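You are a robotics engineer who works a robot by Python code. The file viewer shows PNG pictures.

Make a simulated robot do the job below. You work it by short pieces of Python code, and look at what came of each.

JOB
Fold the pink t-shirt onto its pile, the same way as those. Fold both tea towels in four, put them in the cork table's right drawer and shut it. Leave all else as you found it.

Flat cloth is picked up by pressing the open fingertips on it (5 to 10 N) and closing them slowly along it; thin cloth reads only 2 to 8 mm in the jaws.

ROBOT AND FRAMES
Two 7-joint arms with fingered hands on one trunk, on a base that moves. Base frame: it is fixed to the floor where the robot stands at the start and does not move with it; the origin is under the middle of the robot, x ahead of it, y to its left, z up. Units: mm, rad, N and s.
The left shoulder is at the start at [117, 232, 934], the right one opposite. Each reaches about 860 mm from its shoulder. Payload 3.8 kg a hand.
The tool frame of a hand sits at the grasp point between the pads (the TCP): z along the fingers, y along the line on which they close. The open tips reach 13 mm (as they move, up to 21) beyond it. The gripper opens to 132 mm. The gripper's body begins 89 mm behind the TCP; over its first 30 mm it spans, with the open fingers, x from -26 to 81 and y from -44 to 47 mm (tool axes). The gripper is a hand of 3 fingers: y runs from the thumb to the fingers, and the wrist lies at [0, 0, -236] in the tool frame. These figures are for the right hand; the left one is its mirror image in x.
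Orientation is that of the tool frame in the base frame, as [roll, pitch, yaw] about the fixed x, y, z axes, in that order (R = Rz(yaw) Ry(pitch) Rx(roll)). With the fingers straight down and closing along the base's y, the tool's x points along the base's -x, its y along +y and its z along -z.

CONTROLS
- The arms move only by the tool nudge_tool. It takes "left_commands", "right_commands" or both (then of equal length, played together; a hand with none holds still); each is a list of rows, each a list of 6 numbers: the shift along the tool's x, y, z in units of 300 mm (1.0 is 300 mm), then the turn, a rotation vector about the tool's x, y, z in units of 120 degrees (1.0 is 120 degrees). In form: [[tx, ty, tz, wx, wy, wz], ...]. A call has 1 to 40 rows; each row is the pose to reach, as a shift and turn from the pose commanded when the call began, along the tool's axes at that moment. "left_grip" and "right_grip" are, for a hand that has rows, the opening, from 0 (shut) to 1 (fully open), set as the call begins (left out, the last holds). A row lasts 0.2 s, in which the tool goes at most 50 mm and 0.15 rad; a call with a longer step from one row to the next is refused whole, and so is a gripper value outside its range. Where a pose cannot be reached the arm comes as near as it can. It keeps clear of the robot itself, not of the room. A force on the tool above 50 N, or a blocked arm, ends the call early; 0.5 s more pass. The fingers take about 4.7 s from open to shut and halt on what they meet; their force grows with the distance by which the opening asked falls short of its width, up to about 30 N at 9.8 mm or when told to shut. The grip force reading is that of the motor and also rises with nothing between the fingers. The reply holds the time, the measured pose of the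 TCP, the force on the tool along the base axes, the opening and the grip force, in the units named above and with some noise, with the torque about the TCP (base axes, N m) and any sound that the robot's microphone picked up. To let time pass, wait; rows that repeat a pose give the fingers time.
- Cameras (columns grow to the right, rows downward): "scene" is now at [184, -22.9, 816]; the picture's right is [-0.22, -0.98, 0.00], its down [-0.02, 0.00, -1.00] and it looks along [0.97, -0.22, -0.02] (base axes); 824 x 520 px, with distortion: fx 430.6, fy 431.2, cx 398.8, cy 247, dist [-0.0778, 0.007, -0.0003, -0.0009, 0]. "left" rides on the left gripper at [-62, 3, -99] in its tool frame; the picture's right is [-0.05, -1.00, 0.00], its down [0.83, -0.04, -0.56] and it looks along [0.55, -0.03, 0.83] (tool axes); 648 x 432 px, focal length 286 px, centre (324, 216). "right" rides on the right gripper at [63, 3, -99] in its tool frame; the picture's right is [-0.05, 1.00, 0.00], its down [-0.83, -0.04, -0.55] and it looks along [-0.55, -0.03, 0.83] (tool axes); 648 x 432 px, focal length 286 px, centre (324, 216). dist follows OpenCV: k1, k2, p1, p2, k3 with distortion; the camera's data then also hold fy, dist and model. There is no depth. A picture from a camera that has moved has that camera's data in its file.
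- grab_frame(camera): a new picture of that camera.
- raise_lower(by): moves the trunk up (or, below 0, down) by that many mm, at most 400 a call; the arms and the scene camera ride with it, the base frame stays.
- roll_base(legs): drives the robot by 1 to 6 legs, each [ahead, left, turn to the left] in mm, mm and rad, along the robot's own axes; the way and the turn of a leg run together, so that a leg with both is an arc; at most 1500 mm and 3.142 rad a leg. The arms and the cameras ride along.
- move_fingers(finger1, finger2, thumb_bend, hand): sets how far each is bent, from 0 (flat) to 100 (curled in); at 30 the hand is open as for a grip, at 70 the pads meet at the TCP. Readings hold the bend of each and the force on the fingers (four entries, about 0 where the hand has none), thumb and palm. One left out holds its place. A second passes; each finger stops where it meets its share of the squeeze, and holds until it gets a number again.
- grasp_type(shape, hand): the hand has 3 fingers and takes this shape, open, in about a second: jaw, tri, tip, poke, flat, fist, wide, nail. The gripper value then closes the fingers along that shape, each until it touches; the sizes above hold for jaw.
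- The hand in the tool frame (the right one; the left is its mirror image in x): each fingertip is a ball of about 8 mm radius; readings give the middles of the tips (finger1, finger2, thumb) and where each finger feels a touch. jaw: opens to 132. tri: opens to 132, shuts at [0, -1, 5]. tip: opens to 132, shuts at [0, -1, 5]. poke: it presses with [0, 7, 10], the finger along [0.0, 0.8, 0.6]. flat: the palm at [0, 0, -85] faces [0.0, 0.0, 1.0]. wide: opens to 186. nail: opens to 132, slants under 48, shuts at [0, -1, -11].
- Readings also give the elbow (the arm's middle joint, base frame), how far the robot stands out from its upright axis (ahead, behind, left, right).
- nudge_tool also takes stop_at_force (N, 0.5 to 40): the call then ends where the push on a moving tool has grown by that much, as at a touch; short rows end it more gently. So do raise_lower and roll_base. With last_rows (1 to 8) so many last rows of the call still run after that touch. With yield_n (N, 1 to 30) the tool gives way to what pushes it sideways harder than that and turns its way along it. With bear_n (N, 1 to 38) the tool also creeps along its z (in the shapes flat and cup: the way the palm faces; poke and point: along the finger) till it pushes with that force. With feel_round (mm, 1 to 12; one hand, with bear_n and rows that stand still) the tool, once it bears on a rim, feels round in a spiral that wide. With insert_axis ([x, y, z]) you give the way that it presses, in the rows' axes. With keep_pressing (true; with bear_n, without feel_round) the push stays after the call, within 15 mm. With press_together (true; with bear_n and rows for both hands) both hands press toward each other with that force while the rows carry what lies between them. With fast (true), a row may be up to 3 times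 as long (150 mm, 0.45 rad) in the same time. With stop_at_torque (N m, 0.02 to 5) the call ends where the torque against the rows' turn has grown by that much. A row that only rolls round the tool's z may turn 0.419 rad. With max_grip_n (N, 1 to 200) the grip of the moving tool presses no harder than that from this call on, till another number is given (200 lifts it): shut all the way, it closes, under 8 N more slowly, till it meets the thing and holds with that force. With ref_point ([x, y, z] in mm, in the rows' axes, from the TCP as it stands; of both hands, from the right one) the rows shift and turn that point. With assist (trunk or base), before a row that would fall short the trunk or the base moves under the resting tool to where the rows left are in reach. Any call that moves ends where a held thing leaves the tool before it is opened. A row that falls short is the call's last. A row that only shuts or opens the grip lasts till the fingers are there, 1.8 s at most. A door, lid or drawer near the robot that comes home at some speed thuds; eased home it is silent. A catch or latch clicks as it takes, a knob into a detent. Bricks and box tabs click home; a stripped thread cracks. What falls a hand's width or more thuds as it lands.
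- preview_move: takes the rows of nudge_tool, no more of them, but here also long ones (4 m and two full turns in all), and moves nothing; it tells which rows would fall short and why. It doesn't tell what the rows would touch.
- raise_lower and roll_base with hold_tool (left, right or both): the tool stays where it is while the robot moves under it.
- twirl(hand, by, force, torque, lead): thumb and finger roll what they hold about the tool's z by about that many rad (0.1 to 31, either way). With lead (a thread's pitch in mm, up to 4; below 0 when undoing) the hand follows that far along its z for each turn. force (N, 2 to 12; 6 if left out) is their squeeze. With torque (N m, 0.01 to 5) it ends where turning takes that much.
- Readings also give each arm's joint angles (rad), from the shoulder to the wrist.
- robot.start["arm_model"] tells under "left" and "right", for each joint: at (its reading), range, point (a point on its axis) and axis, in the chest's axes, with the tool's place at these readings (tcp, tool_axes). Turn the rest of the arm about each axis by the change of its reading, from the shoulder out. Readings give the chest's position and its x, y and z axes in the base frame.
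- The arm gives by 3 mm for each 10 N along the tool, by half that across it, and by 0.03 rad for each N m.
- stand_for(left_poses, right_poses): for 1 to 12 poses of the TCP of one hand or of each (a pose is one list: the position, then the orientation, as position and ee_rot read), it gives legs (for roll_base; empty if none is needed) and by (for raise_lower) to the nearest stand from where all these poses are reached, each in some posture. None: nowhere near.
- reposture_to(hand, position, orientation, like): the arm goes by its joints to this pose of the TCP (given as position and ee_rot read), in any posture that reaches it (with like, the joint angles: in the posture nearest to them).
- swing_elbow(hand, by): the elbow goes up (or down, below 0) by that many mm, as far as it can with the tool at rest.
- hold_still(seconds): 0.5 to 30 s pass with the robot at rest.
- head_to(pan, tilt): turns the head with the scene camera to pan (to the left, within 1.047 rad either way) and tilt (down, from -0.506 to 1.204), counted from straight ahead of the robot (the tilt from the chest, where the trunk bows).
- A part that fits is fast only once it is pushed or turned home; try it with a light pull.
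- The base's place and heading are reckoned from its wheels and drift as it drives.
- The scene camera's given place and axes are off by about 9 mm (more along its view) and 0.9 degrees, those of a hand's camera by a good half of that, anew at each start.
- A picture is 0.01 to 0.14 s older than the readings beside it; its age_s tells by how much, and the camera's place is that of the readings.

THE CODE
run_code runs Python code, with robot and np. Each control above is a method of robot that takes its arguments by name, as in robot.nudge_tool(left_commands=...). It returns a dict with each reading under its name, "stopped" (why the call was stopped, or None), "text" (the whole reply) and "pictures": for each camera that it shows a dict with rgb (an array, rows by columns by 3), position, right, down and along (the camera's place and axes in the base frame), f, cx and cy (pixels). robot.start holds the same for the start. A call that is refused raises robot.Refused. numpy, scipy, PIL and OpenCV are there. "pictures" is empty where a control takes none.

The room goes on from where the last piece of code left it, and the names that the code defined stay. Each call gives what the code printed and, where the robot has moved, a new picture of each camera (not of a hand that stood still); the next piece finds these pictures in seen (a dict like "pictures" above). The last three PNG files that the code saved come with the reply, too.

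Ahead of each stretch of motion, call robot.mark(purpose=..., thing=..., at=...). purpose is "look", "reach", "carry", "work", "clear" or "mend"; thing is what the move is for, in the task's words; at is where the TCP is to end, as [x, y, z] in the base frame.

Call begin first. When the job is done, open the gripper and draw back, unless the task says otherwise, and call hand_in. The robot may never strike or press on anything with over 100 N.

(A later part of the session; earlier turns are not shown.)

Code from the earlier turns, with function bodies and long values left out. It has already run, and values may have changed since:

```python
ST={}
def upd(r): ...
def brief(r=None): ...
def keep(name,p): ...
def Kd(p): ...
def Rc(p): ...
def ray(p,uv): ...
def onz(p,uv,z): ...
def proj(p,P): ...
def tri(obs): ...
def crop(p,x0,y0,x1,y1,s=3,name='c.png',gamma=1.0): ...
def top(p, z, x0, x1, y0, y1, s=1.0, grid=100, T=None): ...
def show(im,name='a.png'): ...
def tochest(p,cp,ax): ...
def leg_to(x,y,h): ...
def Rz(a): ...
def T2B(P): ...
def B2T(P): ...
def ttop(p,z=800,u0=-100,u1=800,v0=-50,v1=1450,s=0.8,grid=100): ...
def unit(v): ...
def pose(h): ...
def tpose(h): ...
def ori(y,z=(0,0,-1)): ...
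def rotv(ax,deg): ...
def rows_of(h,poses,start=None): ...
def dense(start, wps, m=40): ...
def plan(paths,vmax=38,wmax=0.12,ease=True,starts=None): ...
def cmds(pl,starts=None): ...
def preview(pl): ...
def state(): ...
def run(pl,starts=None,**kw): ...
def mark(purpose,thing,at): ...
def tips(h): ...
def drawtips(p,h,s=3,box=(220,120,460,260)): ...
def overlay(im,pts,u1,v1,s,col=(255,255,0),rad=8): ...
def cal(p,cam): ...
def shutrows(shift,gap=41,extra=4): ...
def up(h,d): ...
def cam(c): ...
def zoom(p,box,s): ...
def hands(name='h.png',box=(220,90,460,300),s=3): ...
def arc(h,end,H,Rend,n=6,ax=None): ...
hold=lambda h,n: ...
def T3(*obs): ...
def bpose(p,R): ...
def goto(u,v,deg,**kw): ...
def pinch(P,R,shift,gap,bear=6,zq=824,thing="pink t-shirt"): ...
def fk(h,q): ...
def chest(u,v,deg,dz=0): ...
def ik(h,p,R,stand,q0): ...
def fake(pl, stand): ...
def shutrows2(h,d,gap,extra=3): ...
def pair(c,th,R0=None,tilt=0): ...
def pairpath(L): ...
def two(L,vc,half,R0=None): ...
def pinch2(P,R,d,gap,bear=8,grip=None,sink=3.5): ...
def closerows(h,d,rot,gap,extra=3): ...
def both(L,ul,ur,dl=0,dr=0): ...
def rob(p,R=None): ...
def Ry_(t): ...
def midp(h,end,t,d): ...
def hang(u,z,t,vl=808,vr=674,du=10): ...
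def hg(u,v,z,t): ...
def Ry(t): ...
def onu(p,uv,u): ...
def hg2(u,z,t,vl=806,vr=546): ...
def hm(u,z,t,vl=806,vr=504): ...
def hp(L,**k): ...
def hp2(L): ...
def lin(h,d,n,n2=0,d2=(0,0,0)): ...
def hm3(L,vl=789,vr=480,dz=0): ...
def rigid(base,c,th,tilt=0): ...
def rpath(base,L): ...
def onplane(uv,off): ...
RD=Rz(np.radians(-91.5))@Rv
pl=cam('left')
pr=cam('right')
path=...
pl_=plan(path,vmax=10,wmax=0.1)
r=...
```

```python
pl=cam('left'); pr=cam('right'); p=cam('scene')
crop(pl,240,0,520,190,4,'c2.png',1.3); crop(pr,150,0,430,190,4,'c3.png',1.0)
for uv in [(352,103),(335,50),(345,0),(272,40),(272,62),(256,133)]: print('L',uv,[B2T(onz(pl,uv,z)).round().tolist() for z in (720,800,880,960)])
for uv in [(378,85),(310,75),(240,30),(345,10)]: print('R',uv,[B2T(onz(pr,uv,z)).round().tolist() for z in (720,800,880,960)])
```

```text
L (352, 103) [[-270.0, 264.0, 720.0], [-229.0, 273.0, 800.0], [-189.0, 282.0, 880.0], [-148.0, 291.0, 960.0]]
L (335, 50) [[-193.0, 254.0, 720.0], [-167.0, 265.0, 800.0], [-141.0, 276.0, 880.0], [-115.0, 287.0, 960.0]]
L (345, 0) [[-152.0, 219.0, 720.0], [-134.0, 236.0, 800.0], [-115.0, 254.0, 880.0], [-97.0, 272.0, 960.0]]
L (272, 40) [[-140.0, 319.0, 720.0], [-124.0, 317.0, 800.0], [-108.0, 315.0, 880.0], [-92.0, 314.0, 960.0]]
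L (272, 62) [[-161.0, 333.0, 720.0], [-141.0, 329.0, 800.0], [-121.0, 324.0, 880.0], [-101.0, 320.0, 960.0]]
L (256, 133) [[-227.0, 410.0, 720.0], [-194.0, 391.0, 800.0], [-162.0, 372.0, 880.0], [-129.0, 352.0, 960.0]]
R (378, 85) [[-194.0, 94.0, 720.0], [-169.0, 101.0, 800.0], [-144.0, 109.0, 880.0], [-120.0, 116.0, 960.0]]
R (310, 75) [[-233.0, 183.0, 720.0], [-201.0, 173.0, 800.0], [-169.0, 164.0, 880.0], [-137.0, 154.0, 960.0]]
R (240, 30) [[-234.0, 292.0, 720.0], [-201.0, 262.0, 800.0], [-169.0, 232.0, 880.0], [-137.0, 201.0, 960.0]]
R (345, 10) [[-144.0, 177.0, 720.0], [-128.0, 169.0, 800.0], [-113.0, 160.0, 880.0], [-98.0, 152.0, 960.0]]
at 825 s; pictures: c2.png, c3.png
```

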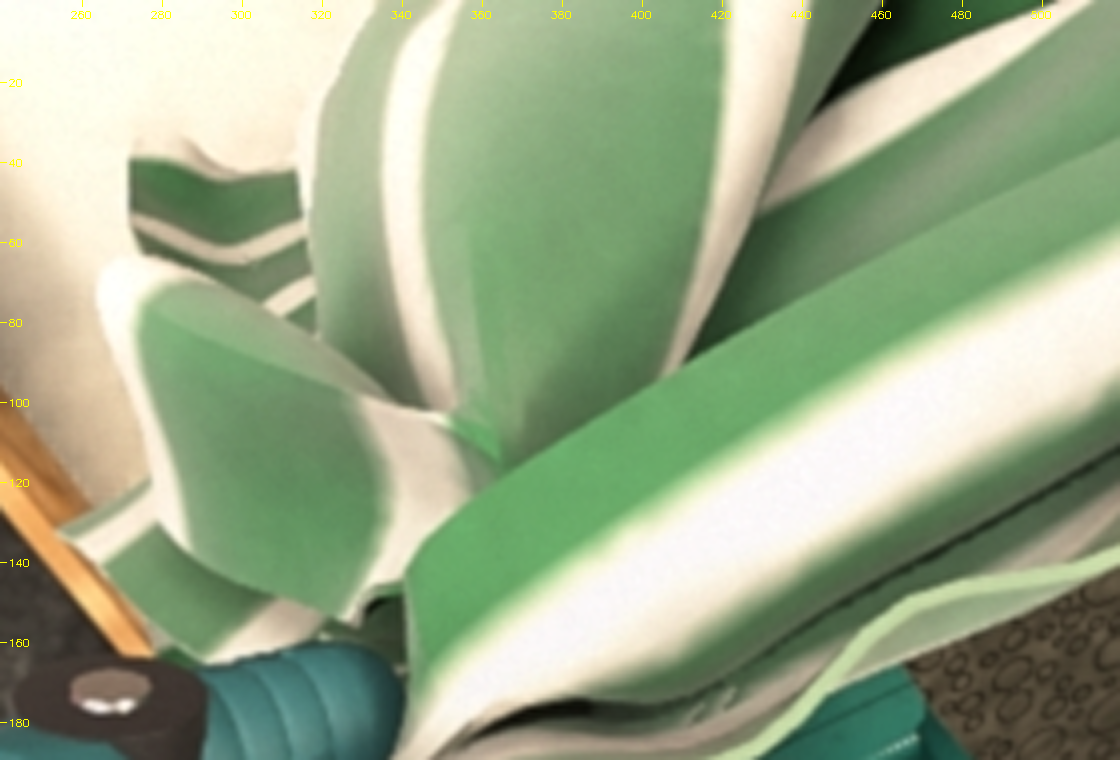

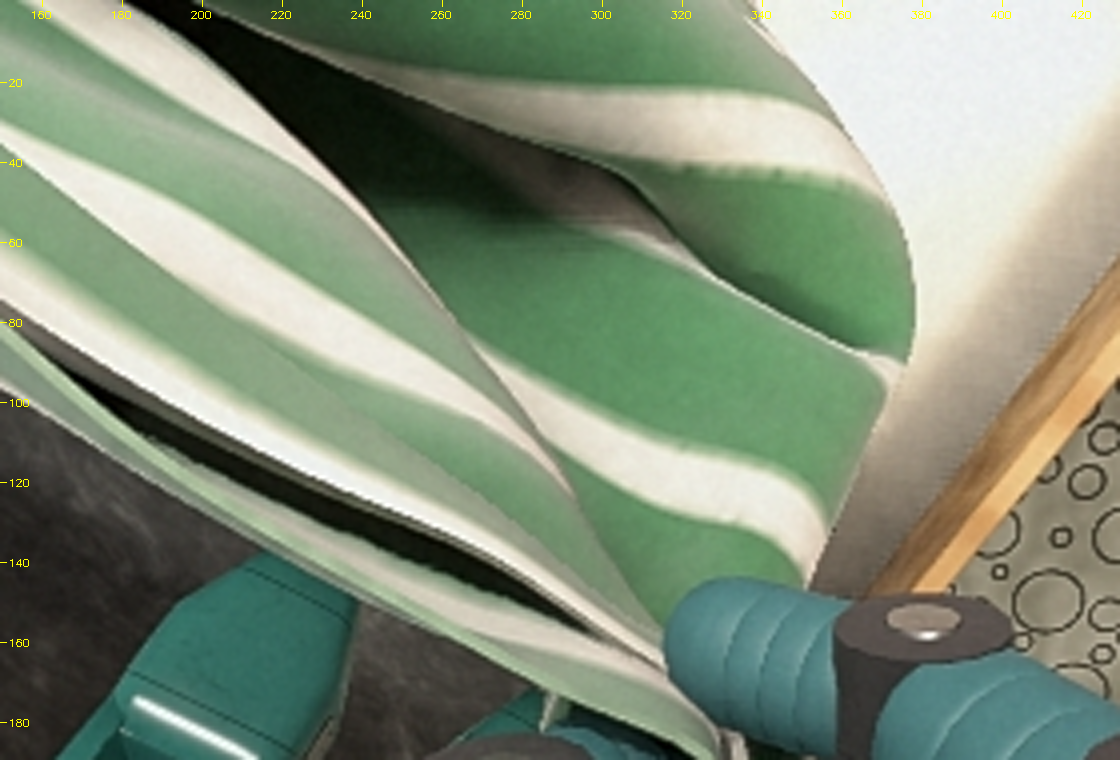

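```python
path={'left':[(np.array([-125,325,1046.]),Rz(np.radians(20))@RD)],'right':[(np.array([-129,120,1046.]),Rz(np.radians(-18))@RD)]}
mark('mend','green tea towel',path['left'][-1][0])
r=run(plan(path,vmax=10,wmax=0.11)); state()
print({k:v for k,v in ST.items() if 'left' in k and ('bend' in k or 'tip' in k or 'touch' in k)})
print([B2T(t).round().tolist() for t in tips('left')])
crop(cam('left'),220,20,500,300,3,'c2.png',1.1)
```

```text
left joints allow a turn about the tool's z of: [1.222, -4.887]
right joints allow a turn about the tool's z of: [1.571, -4.363]
stops so far: 2
t=827.1 stopped=None 
 left: [-125.4  325.6 1046.2] y=[ 0.95  0.32 -0.01] z=[-0. -0. -1.] F=[-0.6  0.3 -0.4] gap=2.3 gf=30.0 ff=[0.0, 0.0, 0.0, 0.0, 0.0, 0.1] q=[1.745, 0.777, -1.258, 1.44, -1.408, 1.651, -1.772] elb=[-297.  568. 1254.]
 right: [-128.8  120.4 1046.6] y=[ 0.94 -0.33 -0.  ] z=[-0.  0. -1.] F=[-0.2  0.3 -0.3] gap=0.0 gf=30.0 ff=[0.0, 0.0, 0.1, 0.0, 0.0, 0.0] q=[1.634, 0.792, -1.093, 1.484, 1.632, -1.754, 1.381] elb=[-302. -118. 1226.]
 base [-631.  233.] -0.1 chest [-645.  234. 1182.]
{'left_bend': [72.0, 72.0, 68.0], 'left_fingertips': [[-11.9, 3.9, 2.4], [12.1, 2.0, 5.0], [-0.5, -8.7, 2.4]], 'left_touch': [[-15.6, 29.2, 14.9], None, None]}
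[[-118.0, 316.0, 1044.0], [-127.0, 338.0, 1041.0], [-134.0, 322.0, 1044.0]]
at 827 s; pictures: scene, right, left, c2.png
```

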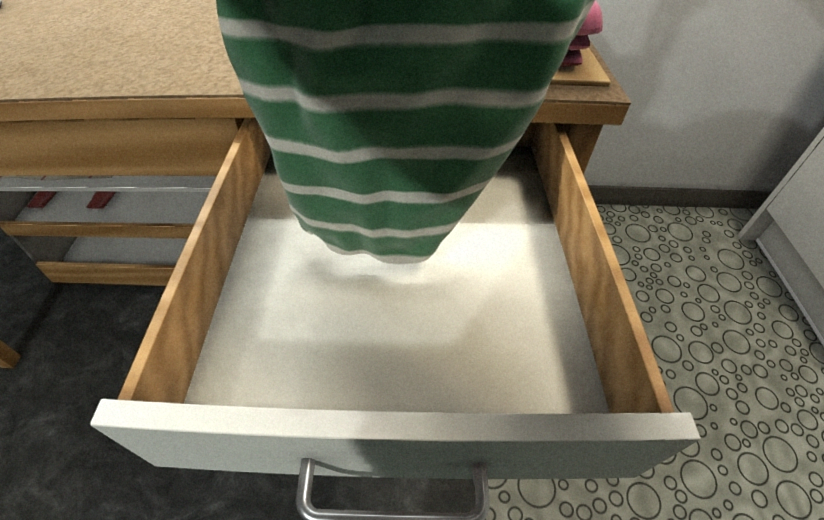

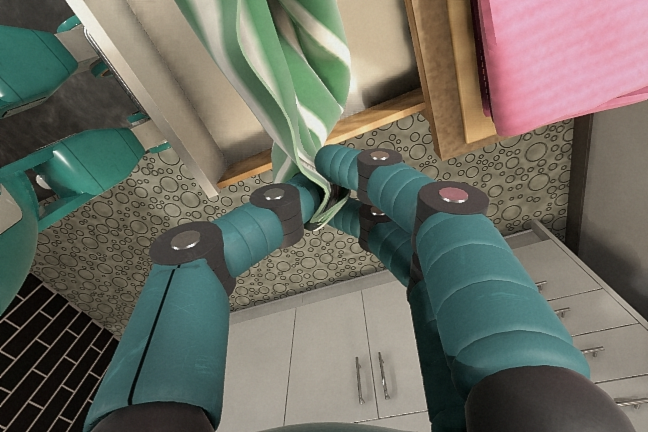

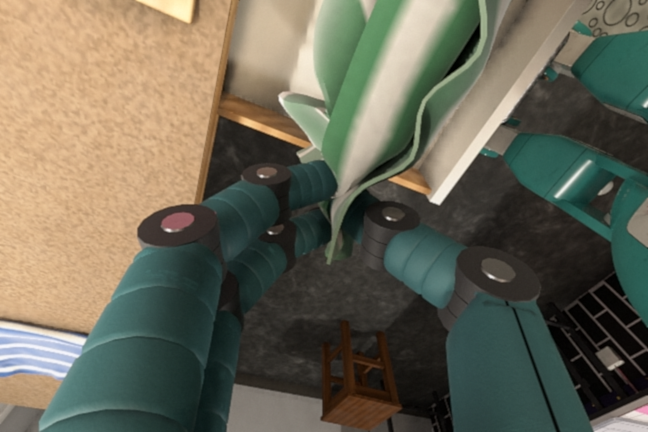

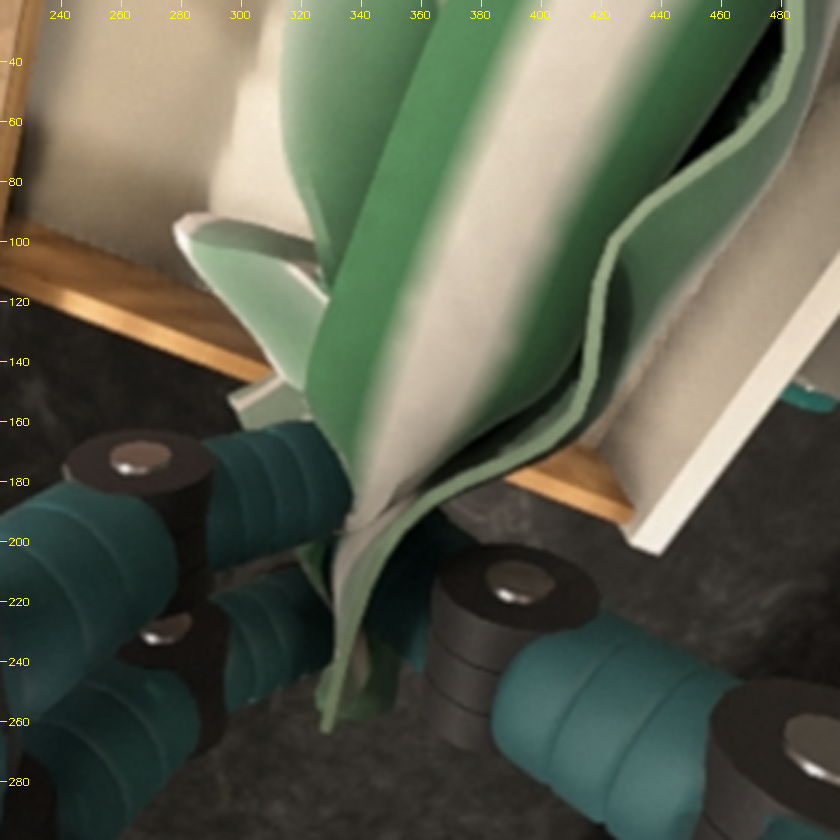

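```python
r=upd(robot.move_fingers(finger1=61,hand='left')); state()
print({k:v for k,v in ST.items() if 'left' in k and ('bend' in k or 'tip' in k or 'touch' in k)})
crop(cam('left'),220,20,500,300,3,'c2.png',1.1)
```

```text
t=828.5 stopped=None 
 left: [-125.4  325.4 1046.1] y=[ 0.95  0.32 -0.01] z=[-0.01 -0.   -1.  ] F=[-0.6  0.3 -0.3] gap=15.4 gf=0.1 ff=[0.1, 0.0, 0.1, 0.0, 0.1, 0.0] q=[1.745, 0.777, -1.258, 1.44, -1.408, 1.651, -1.772] elb=[-297.  568. 1254.]
 right: [-128.8  120.5 1046.6] y=[ 0.94 -0.34 -0.  ] z=[-0.  0. -1.] F=[-0.   0.6 -0.5] gap=0.0 gf=29.7 ff=[0.0, 0.1, 0.0, 0.0, 0.0, 0.0] q=[1.634, 0.792, -1.093, 1.482, 1.632, -1.754, 1.382] elb=[-302. -117. 1226.]
 base [-631.  233.] -0.1 chest [-645.  234. 1182.]
{'left_bend': [61.0, 71.0, 70.0], 'left_fingertips': [[-11.2, 23.9, 5.8], [11.6, 4.5, 4.5], [-0.3, -5.5, 0.7]], 'left_touch': [[-15.6, 29.2, 14.9], None, None]}
at 829 s; pictures: scene, left, c2.png
```

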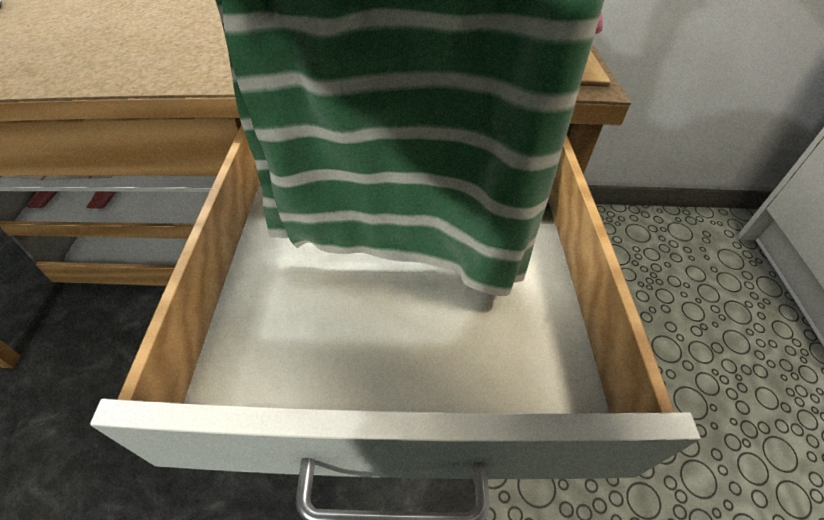

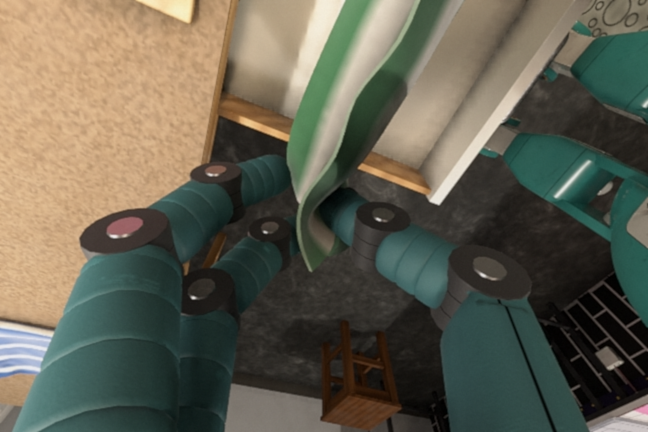

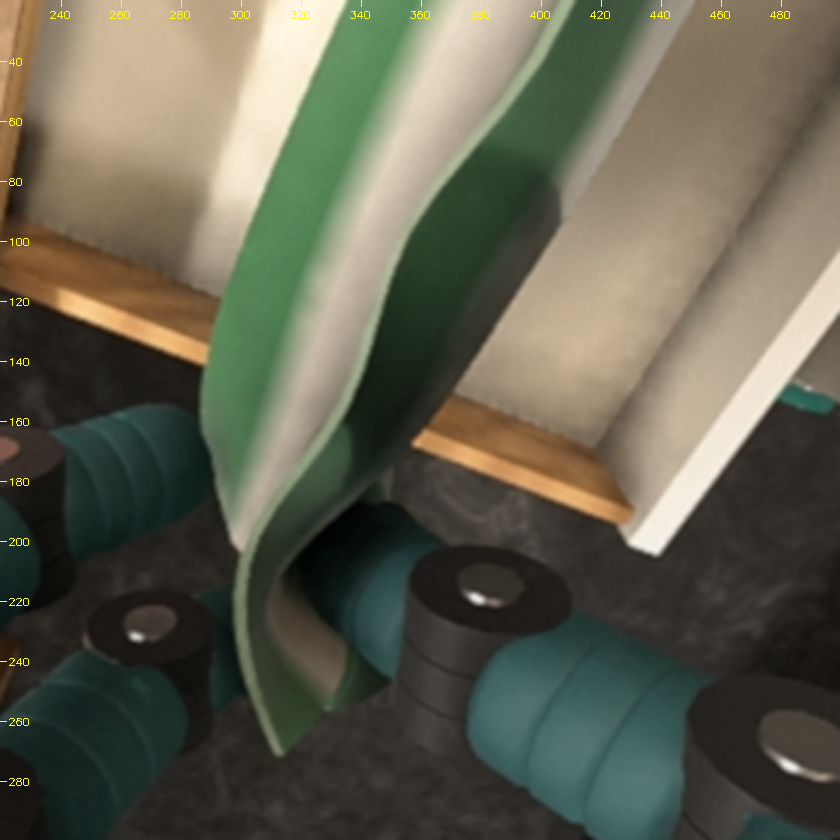

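```python
r=upd(robot.move_fingers(finger1=74,finger2=73,hand='left')); state()
print({k:v for k,v in ST.items() if 'left' in k and ('bend' in k or 'tip' in k or 'touch' in k)})
crop(cam('left'),220,20,500,300,3,'c2.png',1.1)
p=cam('scene'); crop(p,200,100,620,340,2.7,'c.png',1.0)
for n,uv in dict(mid=(400,258),C1=(293,245),C2=(268,236),fold=(528,280),wave=(490,295)).items(): print(n,[onu(p,uv,u).round().tolist() for u in (-190,-170,-150,-130)])
```

```text
t=831.9 stopped=None 
 left: [-125.4  325.4 1046.1] y=[ 0.95  0.32 -0.01] z=[-0.01 -0.   -1.  ] F=[-0.6  0.3 -0.3] gap=3.9 gf=0.0 ff=[0.1, 0.1, 0.0, 0.0, 0.0, 0.0] q=[1.745, 0.777, -1.258, 1.44, -1.408, 1.651, -1.772] elb=[-297.  568. 1254.]
 right: [-128.7  120.4 1046.6] y=[ 0.94 -0.34 -0.  ] z=[-0.  0. -1.] F=[-0.1  0.8 -0.2] gap=0.0 gf=29.8 ff=[0.0, 0.0, 0.1, 0.0, 0.0, 0.0] q=[1.634, 0.792, -1.091, 1.482, 1.632, -1.754, 1.382] elb=[-302. -117. 1226.]
 base [-631.  233.] -0.1 chest [-645.  234. 1182.]
{'left_bend': [65.0, 68.0, 81.0], 'left_fingertips': [[-11.7, 15.4, 5.9], [12.1, 12.6, 6.7], [-0.4, 8.5, -7.1]], 'left_touch': [[-15.6, 29.2, 14.9], None, None]}
mid [[-190.0, 232.0, 736.0], [-170.0, 232.0, 712.0], [-150.0, 231.0, 688.0], [-130.0, 231.0, 664.0]]
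C1 [[-190.0, 323.0, 753.0], [-170.0, 331.0, 731.0], [-150.0, 338.0, 708.0], [-130.0, 346.0, 686.0]]
C2 [[-190.0, 342.0, 765.0], [-170.0, 351.0, 743.0], [-150.0, 360.0, 722.0], [-130.0, 369.0, 700.0]]
fold [[-190.0, 110.0, 703.0], [-170.0, 100.0, 676.0], [-150.0, 90.0, 649.0], [-130.0, 80.0, 623.0]]
wave [[-190.0, 142.0, 678.0], [-170.0, 135.0, 650.0], [-150.0, 128.0, 621.0], [-130.0, 120.0, 593.0]]
at 833 s; pictures: scene, left, c2.png, c.png
```

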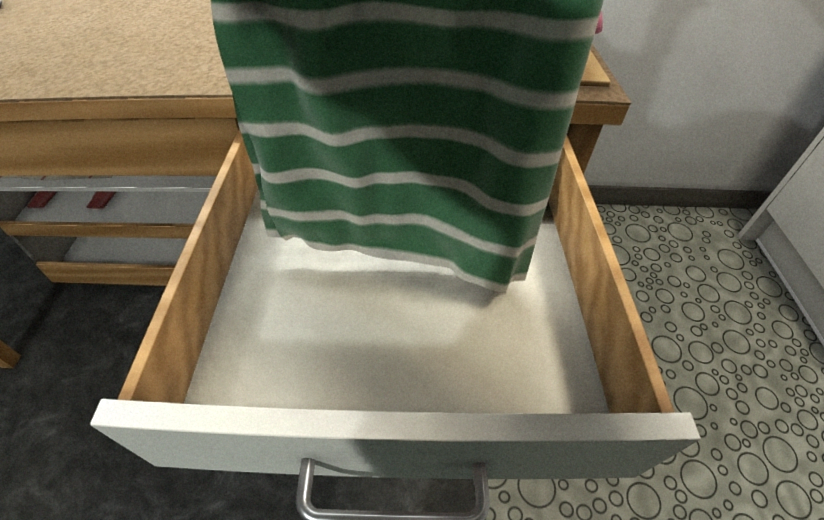

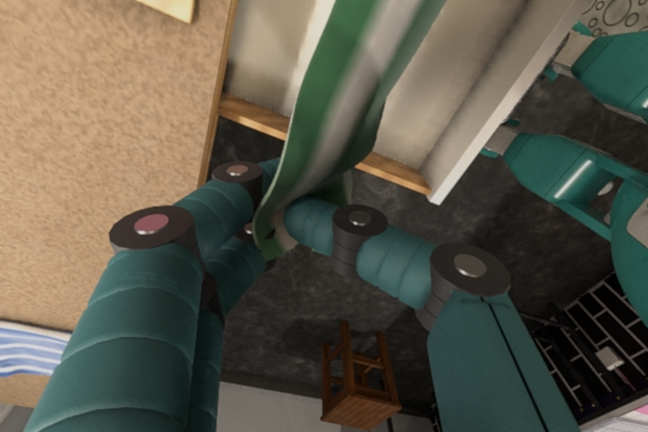

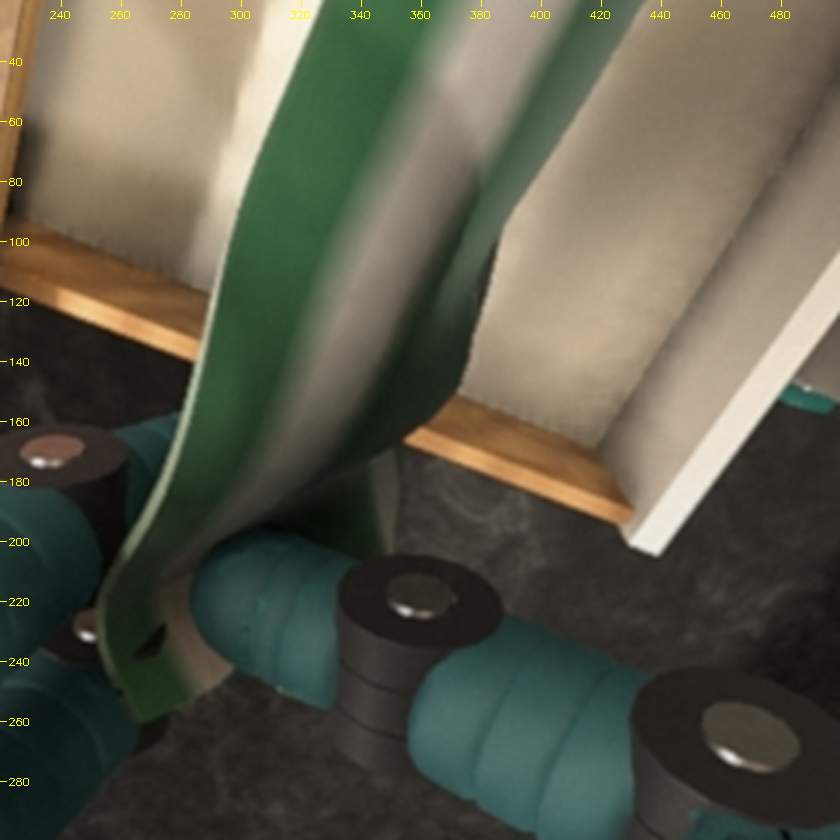

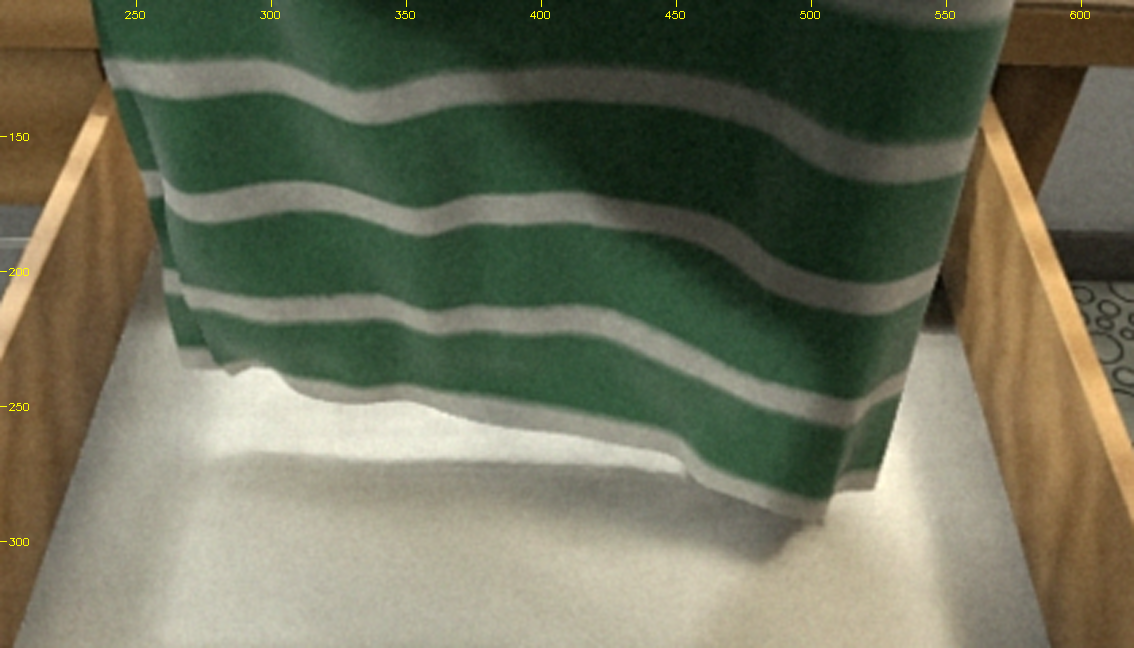

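```python
path={'left':[(np.array([-112,325,1050.]),Rz(np.radians(5))@RD)],'right':[(np.array([-100,117,1072.]),Rz(np.radians(3))@RD)]}
r=run(plan(path,vmax=10,wmax=0.1)); state()
p=cam('scene'); crop(p,200,100,620,340,2.7,'c.png',1.0)
```

```text
left joints allow a turn about the tool's z of: [0.873, -5.585]
right joints allow a turn about the tool's z of: [2.094, -3.84]
stops so far: 2
t=835.0 stopped=None 
 left: [-112.1  324.9 1049.9] y=[1.   0.06 0.  ] z=[ 0.  0. -1.] F=[-0.8 -0.5 -0.4] gap=3.9 gf=0.1 ff=[0.0, 0.0, 0.0, 0.0, 0.0, 0.0] q=[1.751, 0.745, -1.251, 1.368, -1.428, 1.67, -2.075] elb=[-295.  558. 1253.]
 right: [ -99.6  117.1 1071.2] y=[1.   0.03 0.  ] z=[ 0.  0. -1.] F=[ 0.2  1.5 -0.6] gap=0.0 gf=29.6 ff=[0.0, 0.1, 0.0, 0.0, 0.0, 0.0] q=[1.688, 0.74, -1.08, 1.304, 1.62, -1.801, 0.901] elb=[-296.  -98. 1238.]
 base [-631.  233.] -0.1 chest [-645.  234. 1182.]
at 835 s; pictures: scene, right, left, c.png
```

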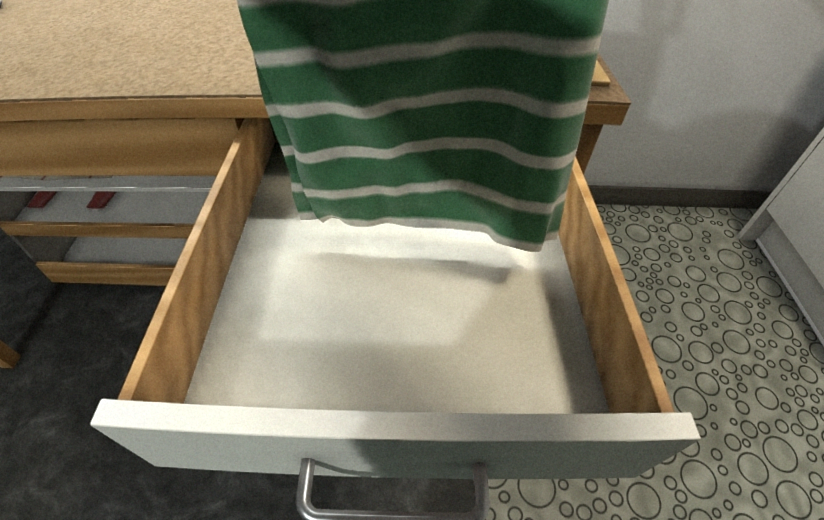

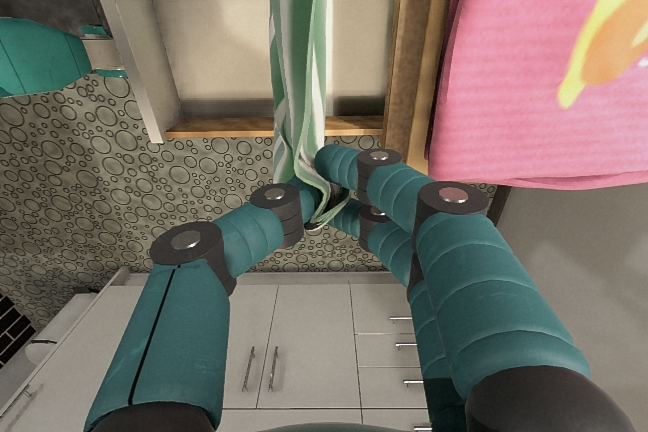

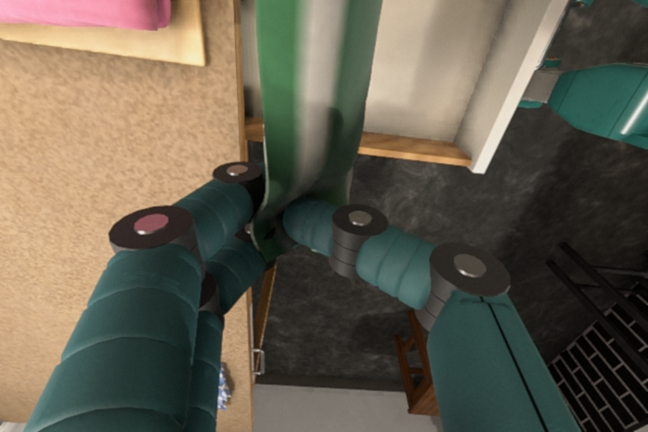

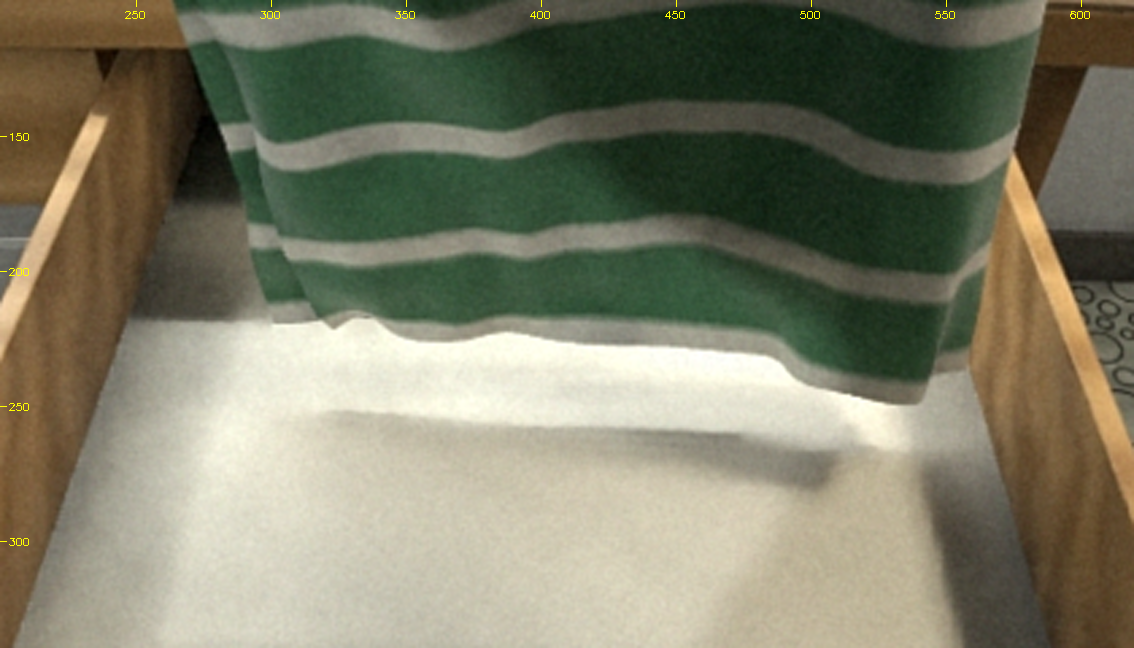

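```python
RLg=Rz(np.radians(5))@RD; RRg=Rz(np.radians(3))@RD
def gp(L): return {'left':[(np.array([U-11,324,z],float),RLg) for U,z in L],'right':[(np.array([U+1,117,z+2],float),RRg) for U,z in L]}
pa=plan(gp([(-72,1040),(-74,1028)]),vmax=12)
pb=plan(gp([(-92,1012),(-140,988),(-200,940),(-250,895)]),vmax=11,starts={h:pa[h][-1] for h in pa})
pl_={h:pa[h]+pb[h] for h in pa}; r=preview(pl_)
if 'every row' in r['text']:
    mark('work','green tea towel',pl_['left'][-1][0])
    r=run(pl_); state()
```

```text
every row is in reach
left fingertips at the last pose, as now bent (base frame): [[711.0, -55.0, 889.0], [714.0, -31.0, 889.0], [707.0, -42.0, 902.0]]
right fingertips at the last pose, as now bent (base frame): [[642.0, -226.0, 892.0], [634.0, -248.0, 892.0], [628.0, -233.0, 894.0]]
left joints allow a turn about the tool's z of: [1.396, -4.712]
right joints allow a turn about the tool's z of: [1.571, -4.363]
stops so far: 2
t=842.6 stopped=None 
 left: [-260.9  323.6  894.6] y=[ 1.    0.06 -0.  ] z=[-0.   -0.01 -1.  ] F=[-0.6 -0.1 -0.2] gap=3.9 gf=0.0 ff=[0.1, 0.1, 0.0, 0.0, 0.0, 0.1] q=[1.48, 0.855, -1.386, 2.033, -1.679, 1.414, -1.588] elb=[-312.  615. 1179.]
 right: [-249.   117.5  897.4] y=[ 1.    0.02 -0.  ] z=[-0. -0. -1.] F=[ 0.1  0.8 -0.5] gap=0.0 gf=30.2 ff=[0.1, 0.1, 0.0, 0.0, 0.1, 0.1] q=[1.328, 0.883, -1.201, 2.019, 1.412, -1.55, 1.368] elb=[-331. -170. 1145.]
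 base [-631.  233.] -0.1 chest [-645.  234. 1182.]
at 843 s; pictures: scene, right, left
```

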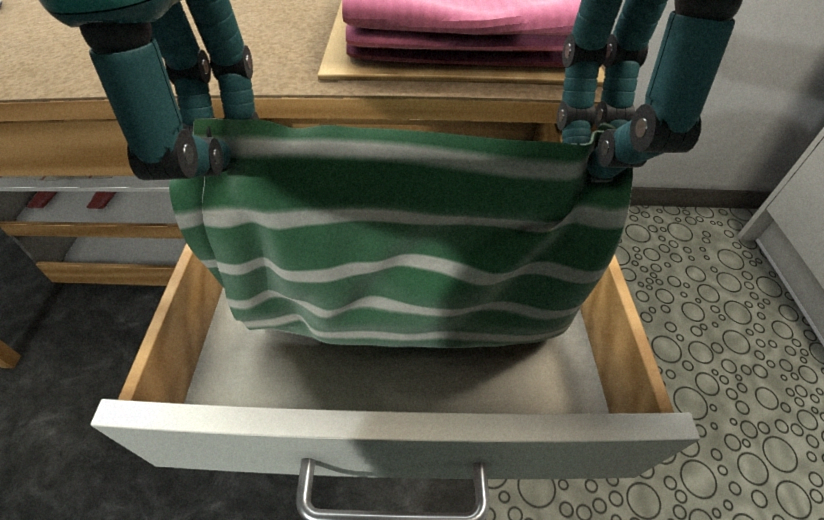

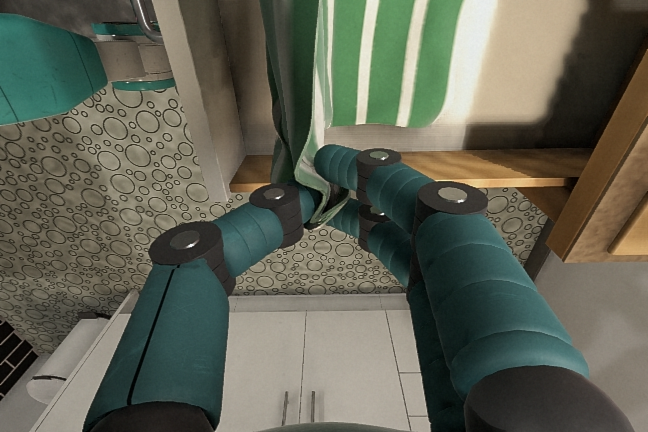

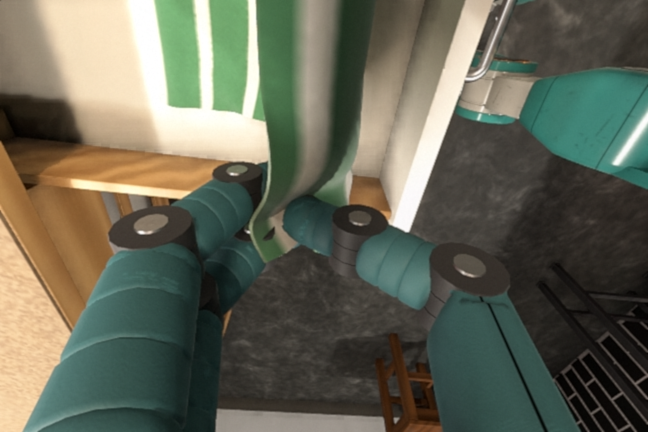

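```python
pl=cam('left'); pr=cam('right')
show(np.hstack([ttop(pl,686,-300,-60,250,420,2.6,25),ttop(pr,686,-300,-60,40,210,2.6,25)]),'t.png')
for uv in [(168,106),(155,5),(207,108),(250,115)]: print('L',uv,B2T(onz(pl,uv,686)).round())
for uv in [(432,124),(463,5),(403,126),(360,125)]: print('R',uv,B2T(onz(pr,uv,686)).round())
crop(pl,100,0,300,150,4,'c2.png',2.5); crop(pr,320,0,520,150,4,'c3.png',2.5)
```

```text
L (168, 106) [-100.  348.  686.]
L (155, 5) [-105.  263.  686.]
L (207, 108) [-140.  345.  686.]
L (250, 115) [-184.  347.  686.]
R (432, 124) [-133.   81.  686.]
R (463, 5) [-124.  185.  686.]
R (403, 126) [-164.   80.  686.]
R (360, 125) [-211.   83.  686.]
at 843 s; pictures: t.png, c2.png, c3.png
```

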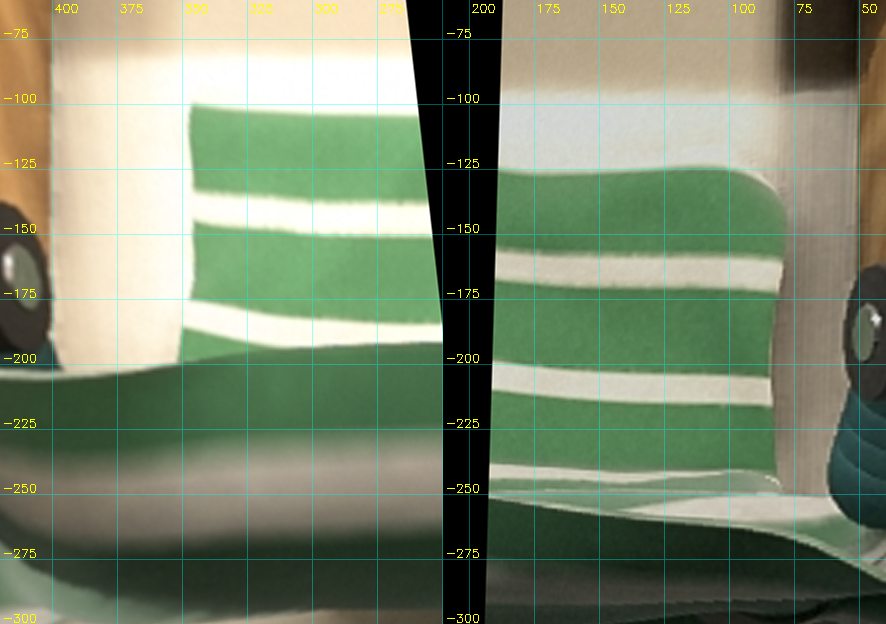

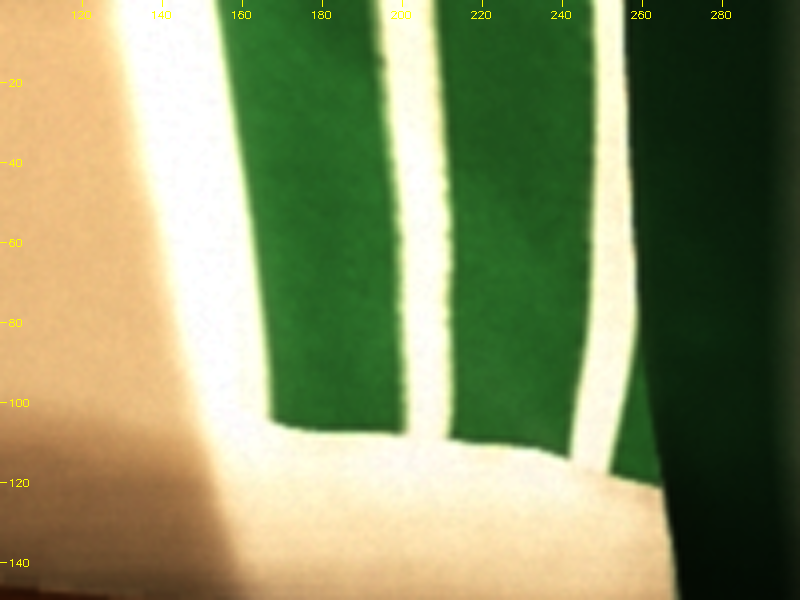

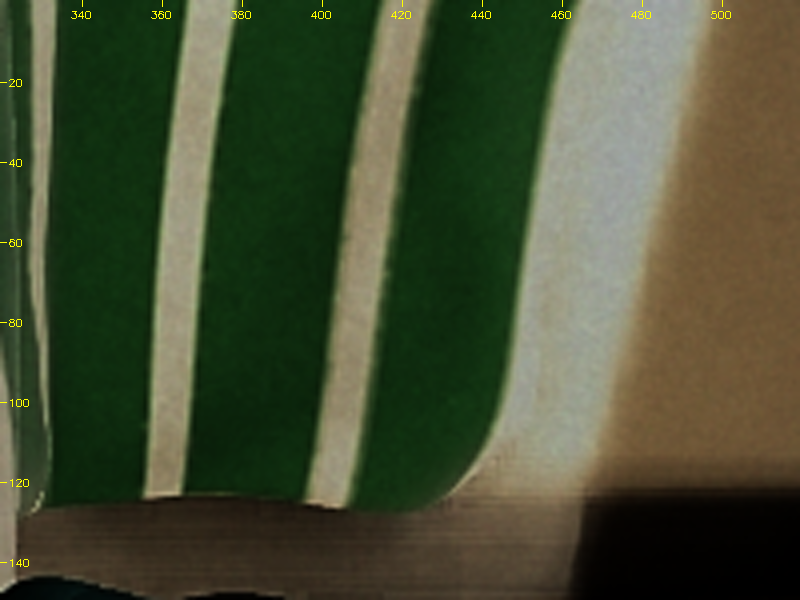

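```python
def gp(L,dv=0,sk=0): return {'left':[(np.array([U-11+sk,322+dv,z],float),RLg) for U,z in L],'right':[(np.array([U+1-sk,115+dv,z+2],float),RRg) for U,z in L]}
pa=plan(gp([(-285,862),(-300,842)],dv=0,sk=3),vmax=11)
pb=plan(gp([(-282,828),(-238,812),(-195,782),(-168,750)],dv=-4,sk=6),vmax=11,starts={h:pa[h][-1] for h in pa})
pl_={h:pa[h]+pb[h] for h in pa}; r=preview(pl_)
if 'every row' in r['text']:
    mark('work','green tea towel',pl_['left'][-1][0])
    r=run(pl_); state()
    pl=cam('left'); pr=cam('right'); p=cam('scene')
    show(np.hstack([ttop(pl,686,-300,-60,250,420,2.6,25),ttop(pr,686,-300,-60,40,210,2.6,25)]),'t.png')
```

```text
every row is in reach
left fingertips at the last pose, as now bent (base frame): [[791.0, -92.0, 745.0], [795.0, -68.0, 745.0], [787.0, -79.0, 758.0]]
right fingertips at the last pose, as now bent (base frame): [[711.0, -259.0, 746.0], [703.0, -282.0, 746.0], [697.0, -267.0, 748.0]]
left joints allow a turn about the tool's z of: [1.047, -5.411]
right joints allow a turn about the tool's z of: [2.967, -4.014]
stops so far: 2
t=848.9 stopped=None 
 left: [-171.8  317.6  750.3] y=[1.   0.06 0.01] z=[ 0.01  0.   -1.  ] F=[-0.7 -1.2 -0.4] gap=4.1 gf=0.1 ff=[0.1, 0.0, 0.0, 0.0, 0.1, 0.0] q=[1.312, 0.609, -1.494, 1.466, -1.822, 1.213, -1.902] elb=[-306.  561. 1097.]
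 right: [-173.5  111.   752.2] y=[1.   0.03 0.  ] z=[ 0.  0. -1.] F=[-0.1  2.  -0.5] gap=0.0 gf=30.2 ff=[0.0, 0.0, 0.1, 0.1, 0.0, 0.0] q=[1.182, 0.686, -1.326, 1.52, 1.229, -1.312, 1.063] elb=[-330. -129. 1074.]
 base [-631.  233.] -0.1 chest [-645.  234. 1182.]
at 849 s; pictures: scene, right, left, t.png
```

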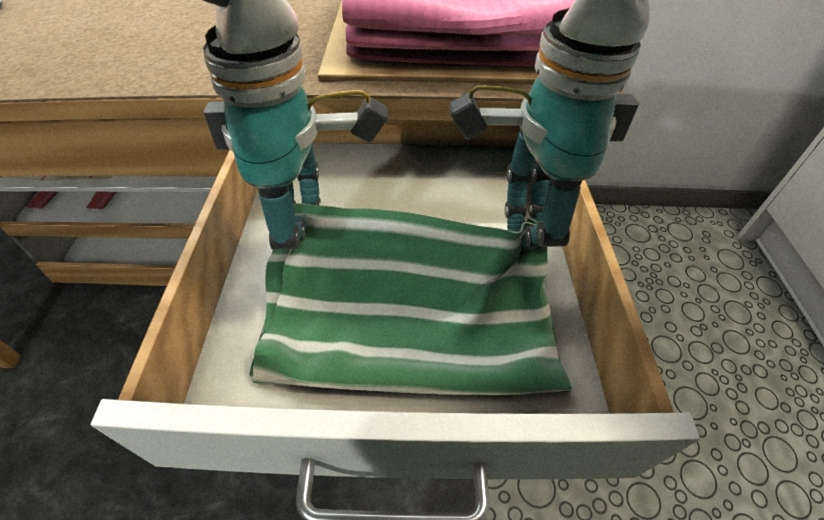

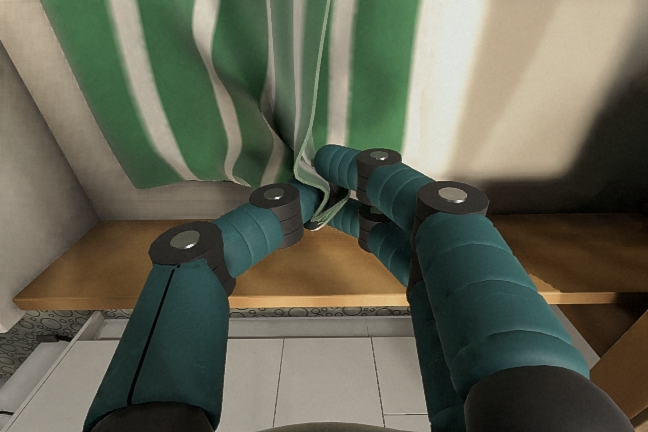

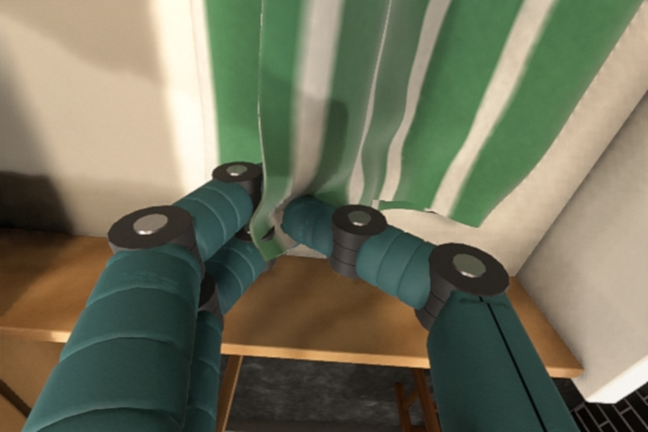

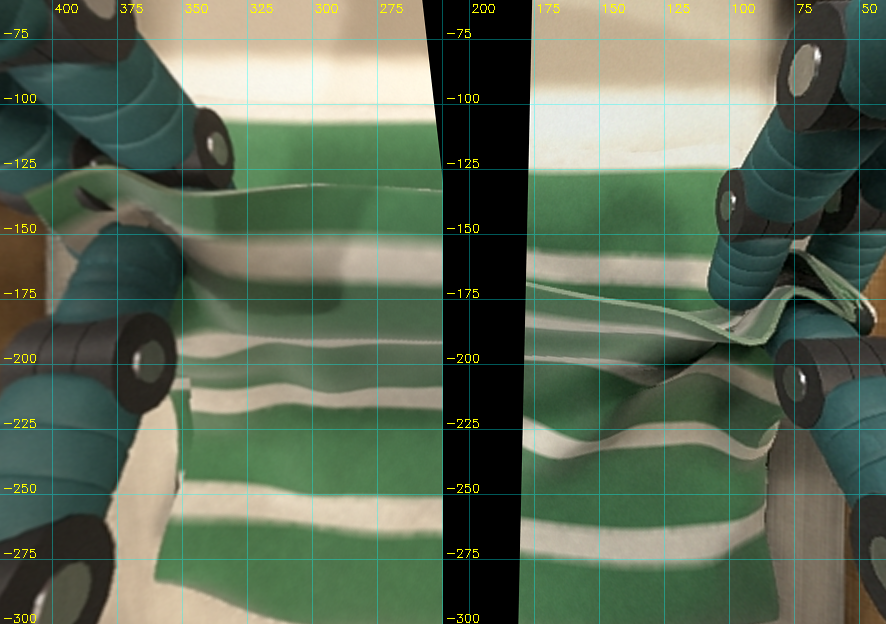

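```python
path={'left':[(np.array([-152,316,726.]),RLg),(np.array([-138,315,709.]),RLg)],'right':[(np.array([-153,111,727.]),RRg),(np.array([-139,111,709.]),RRg)]}
r=run(plan(path,vmax=8)); state()
pl=cam('left'); pr=cam('right'); p=cam('scene')
show(np.hstack([ttop(pl,690,-300,-60,250,420,2.6,25),ttop(pr,690,-300,-60,40,210,2.6,25)]),'t.png')
```

```text
left joints allow a turn about the tool's z of: [0.873, -5.585]
right joints allow a turn about the tool's z of: [2.967, -3.84]
stops so far: 2
t=851.2 stopped=None 
 left: [-137.8  315.6  709.2] y=[ 1.    0.06 -0.  ] z=[-0. -0. -1.] F=[-0.7 -0.7 -0.1] gap=4.1 gf=0.1 ff=[0.1, 0.0, 0.1, 0.0, 0.0, 0.0] q=[1.274, 0.482, -1.496, 1.171, -1.789, 1.155, -2.08] elb=[-307.  526. 1072.]
 right: [-139.3  110.6  709. ] y=[1.   0.03 0.  ] z=[ 0.  0. -1.] F=[0.1 1.5 1.5] gap=0.0 gf=30.0 ff=[0.1, 0.0, 0.0, 0.1, 0.0, 0.0] q=[1.159, 0.565, -1.33, 1.243, 1.227, -1.236, 0.908] elb=[-327.  -97. 1052.]
 base [-631.  233.] -0.1 chest [-645.  234. 1182.]
at 851 s; pictures: scene, right, left, t.png
```

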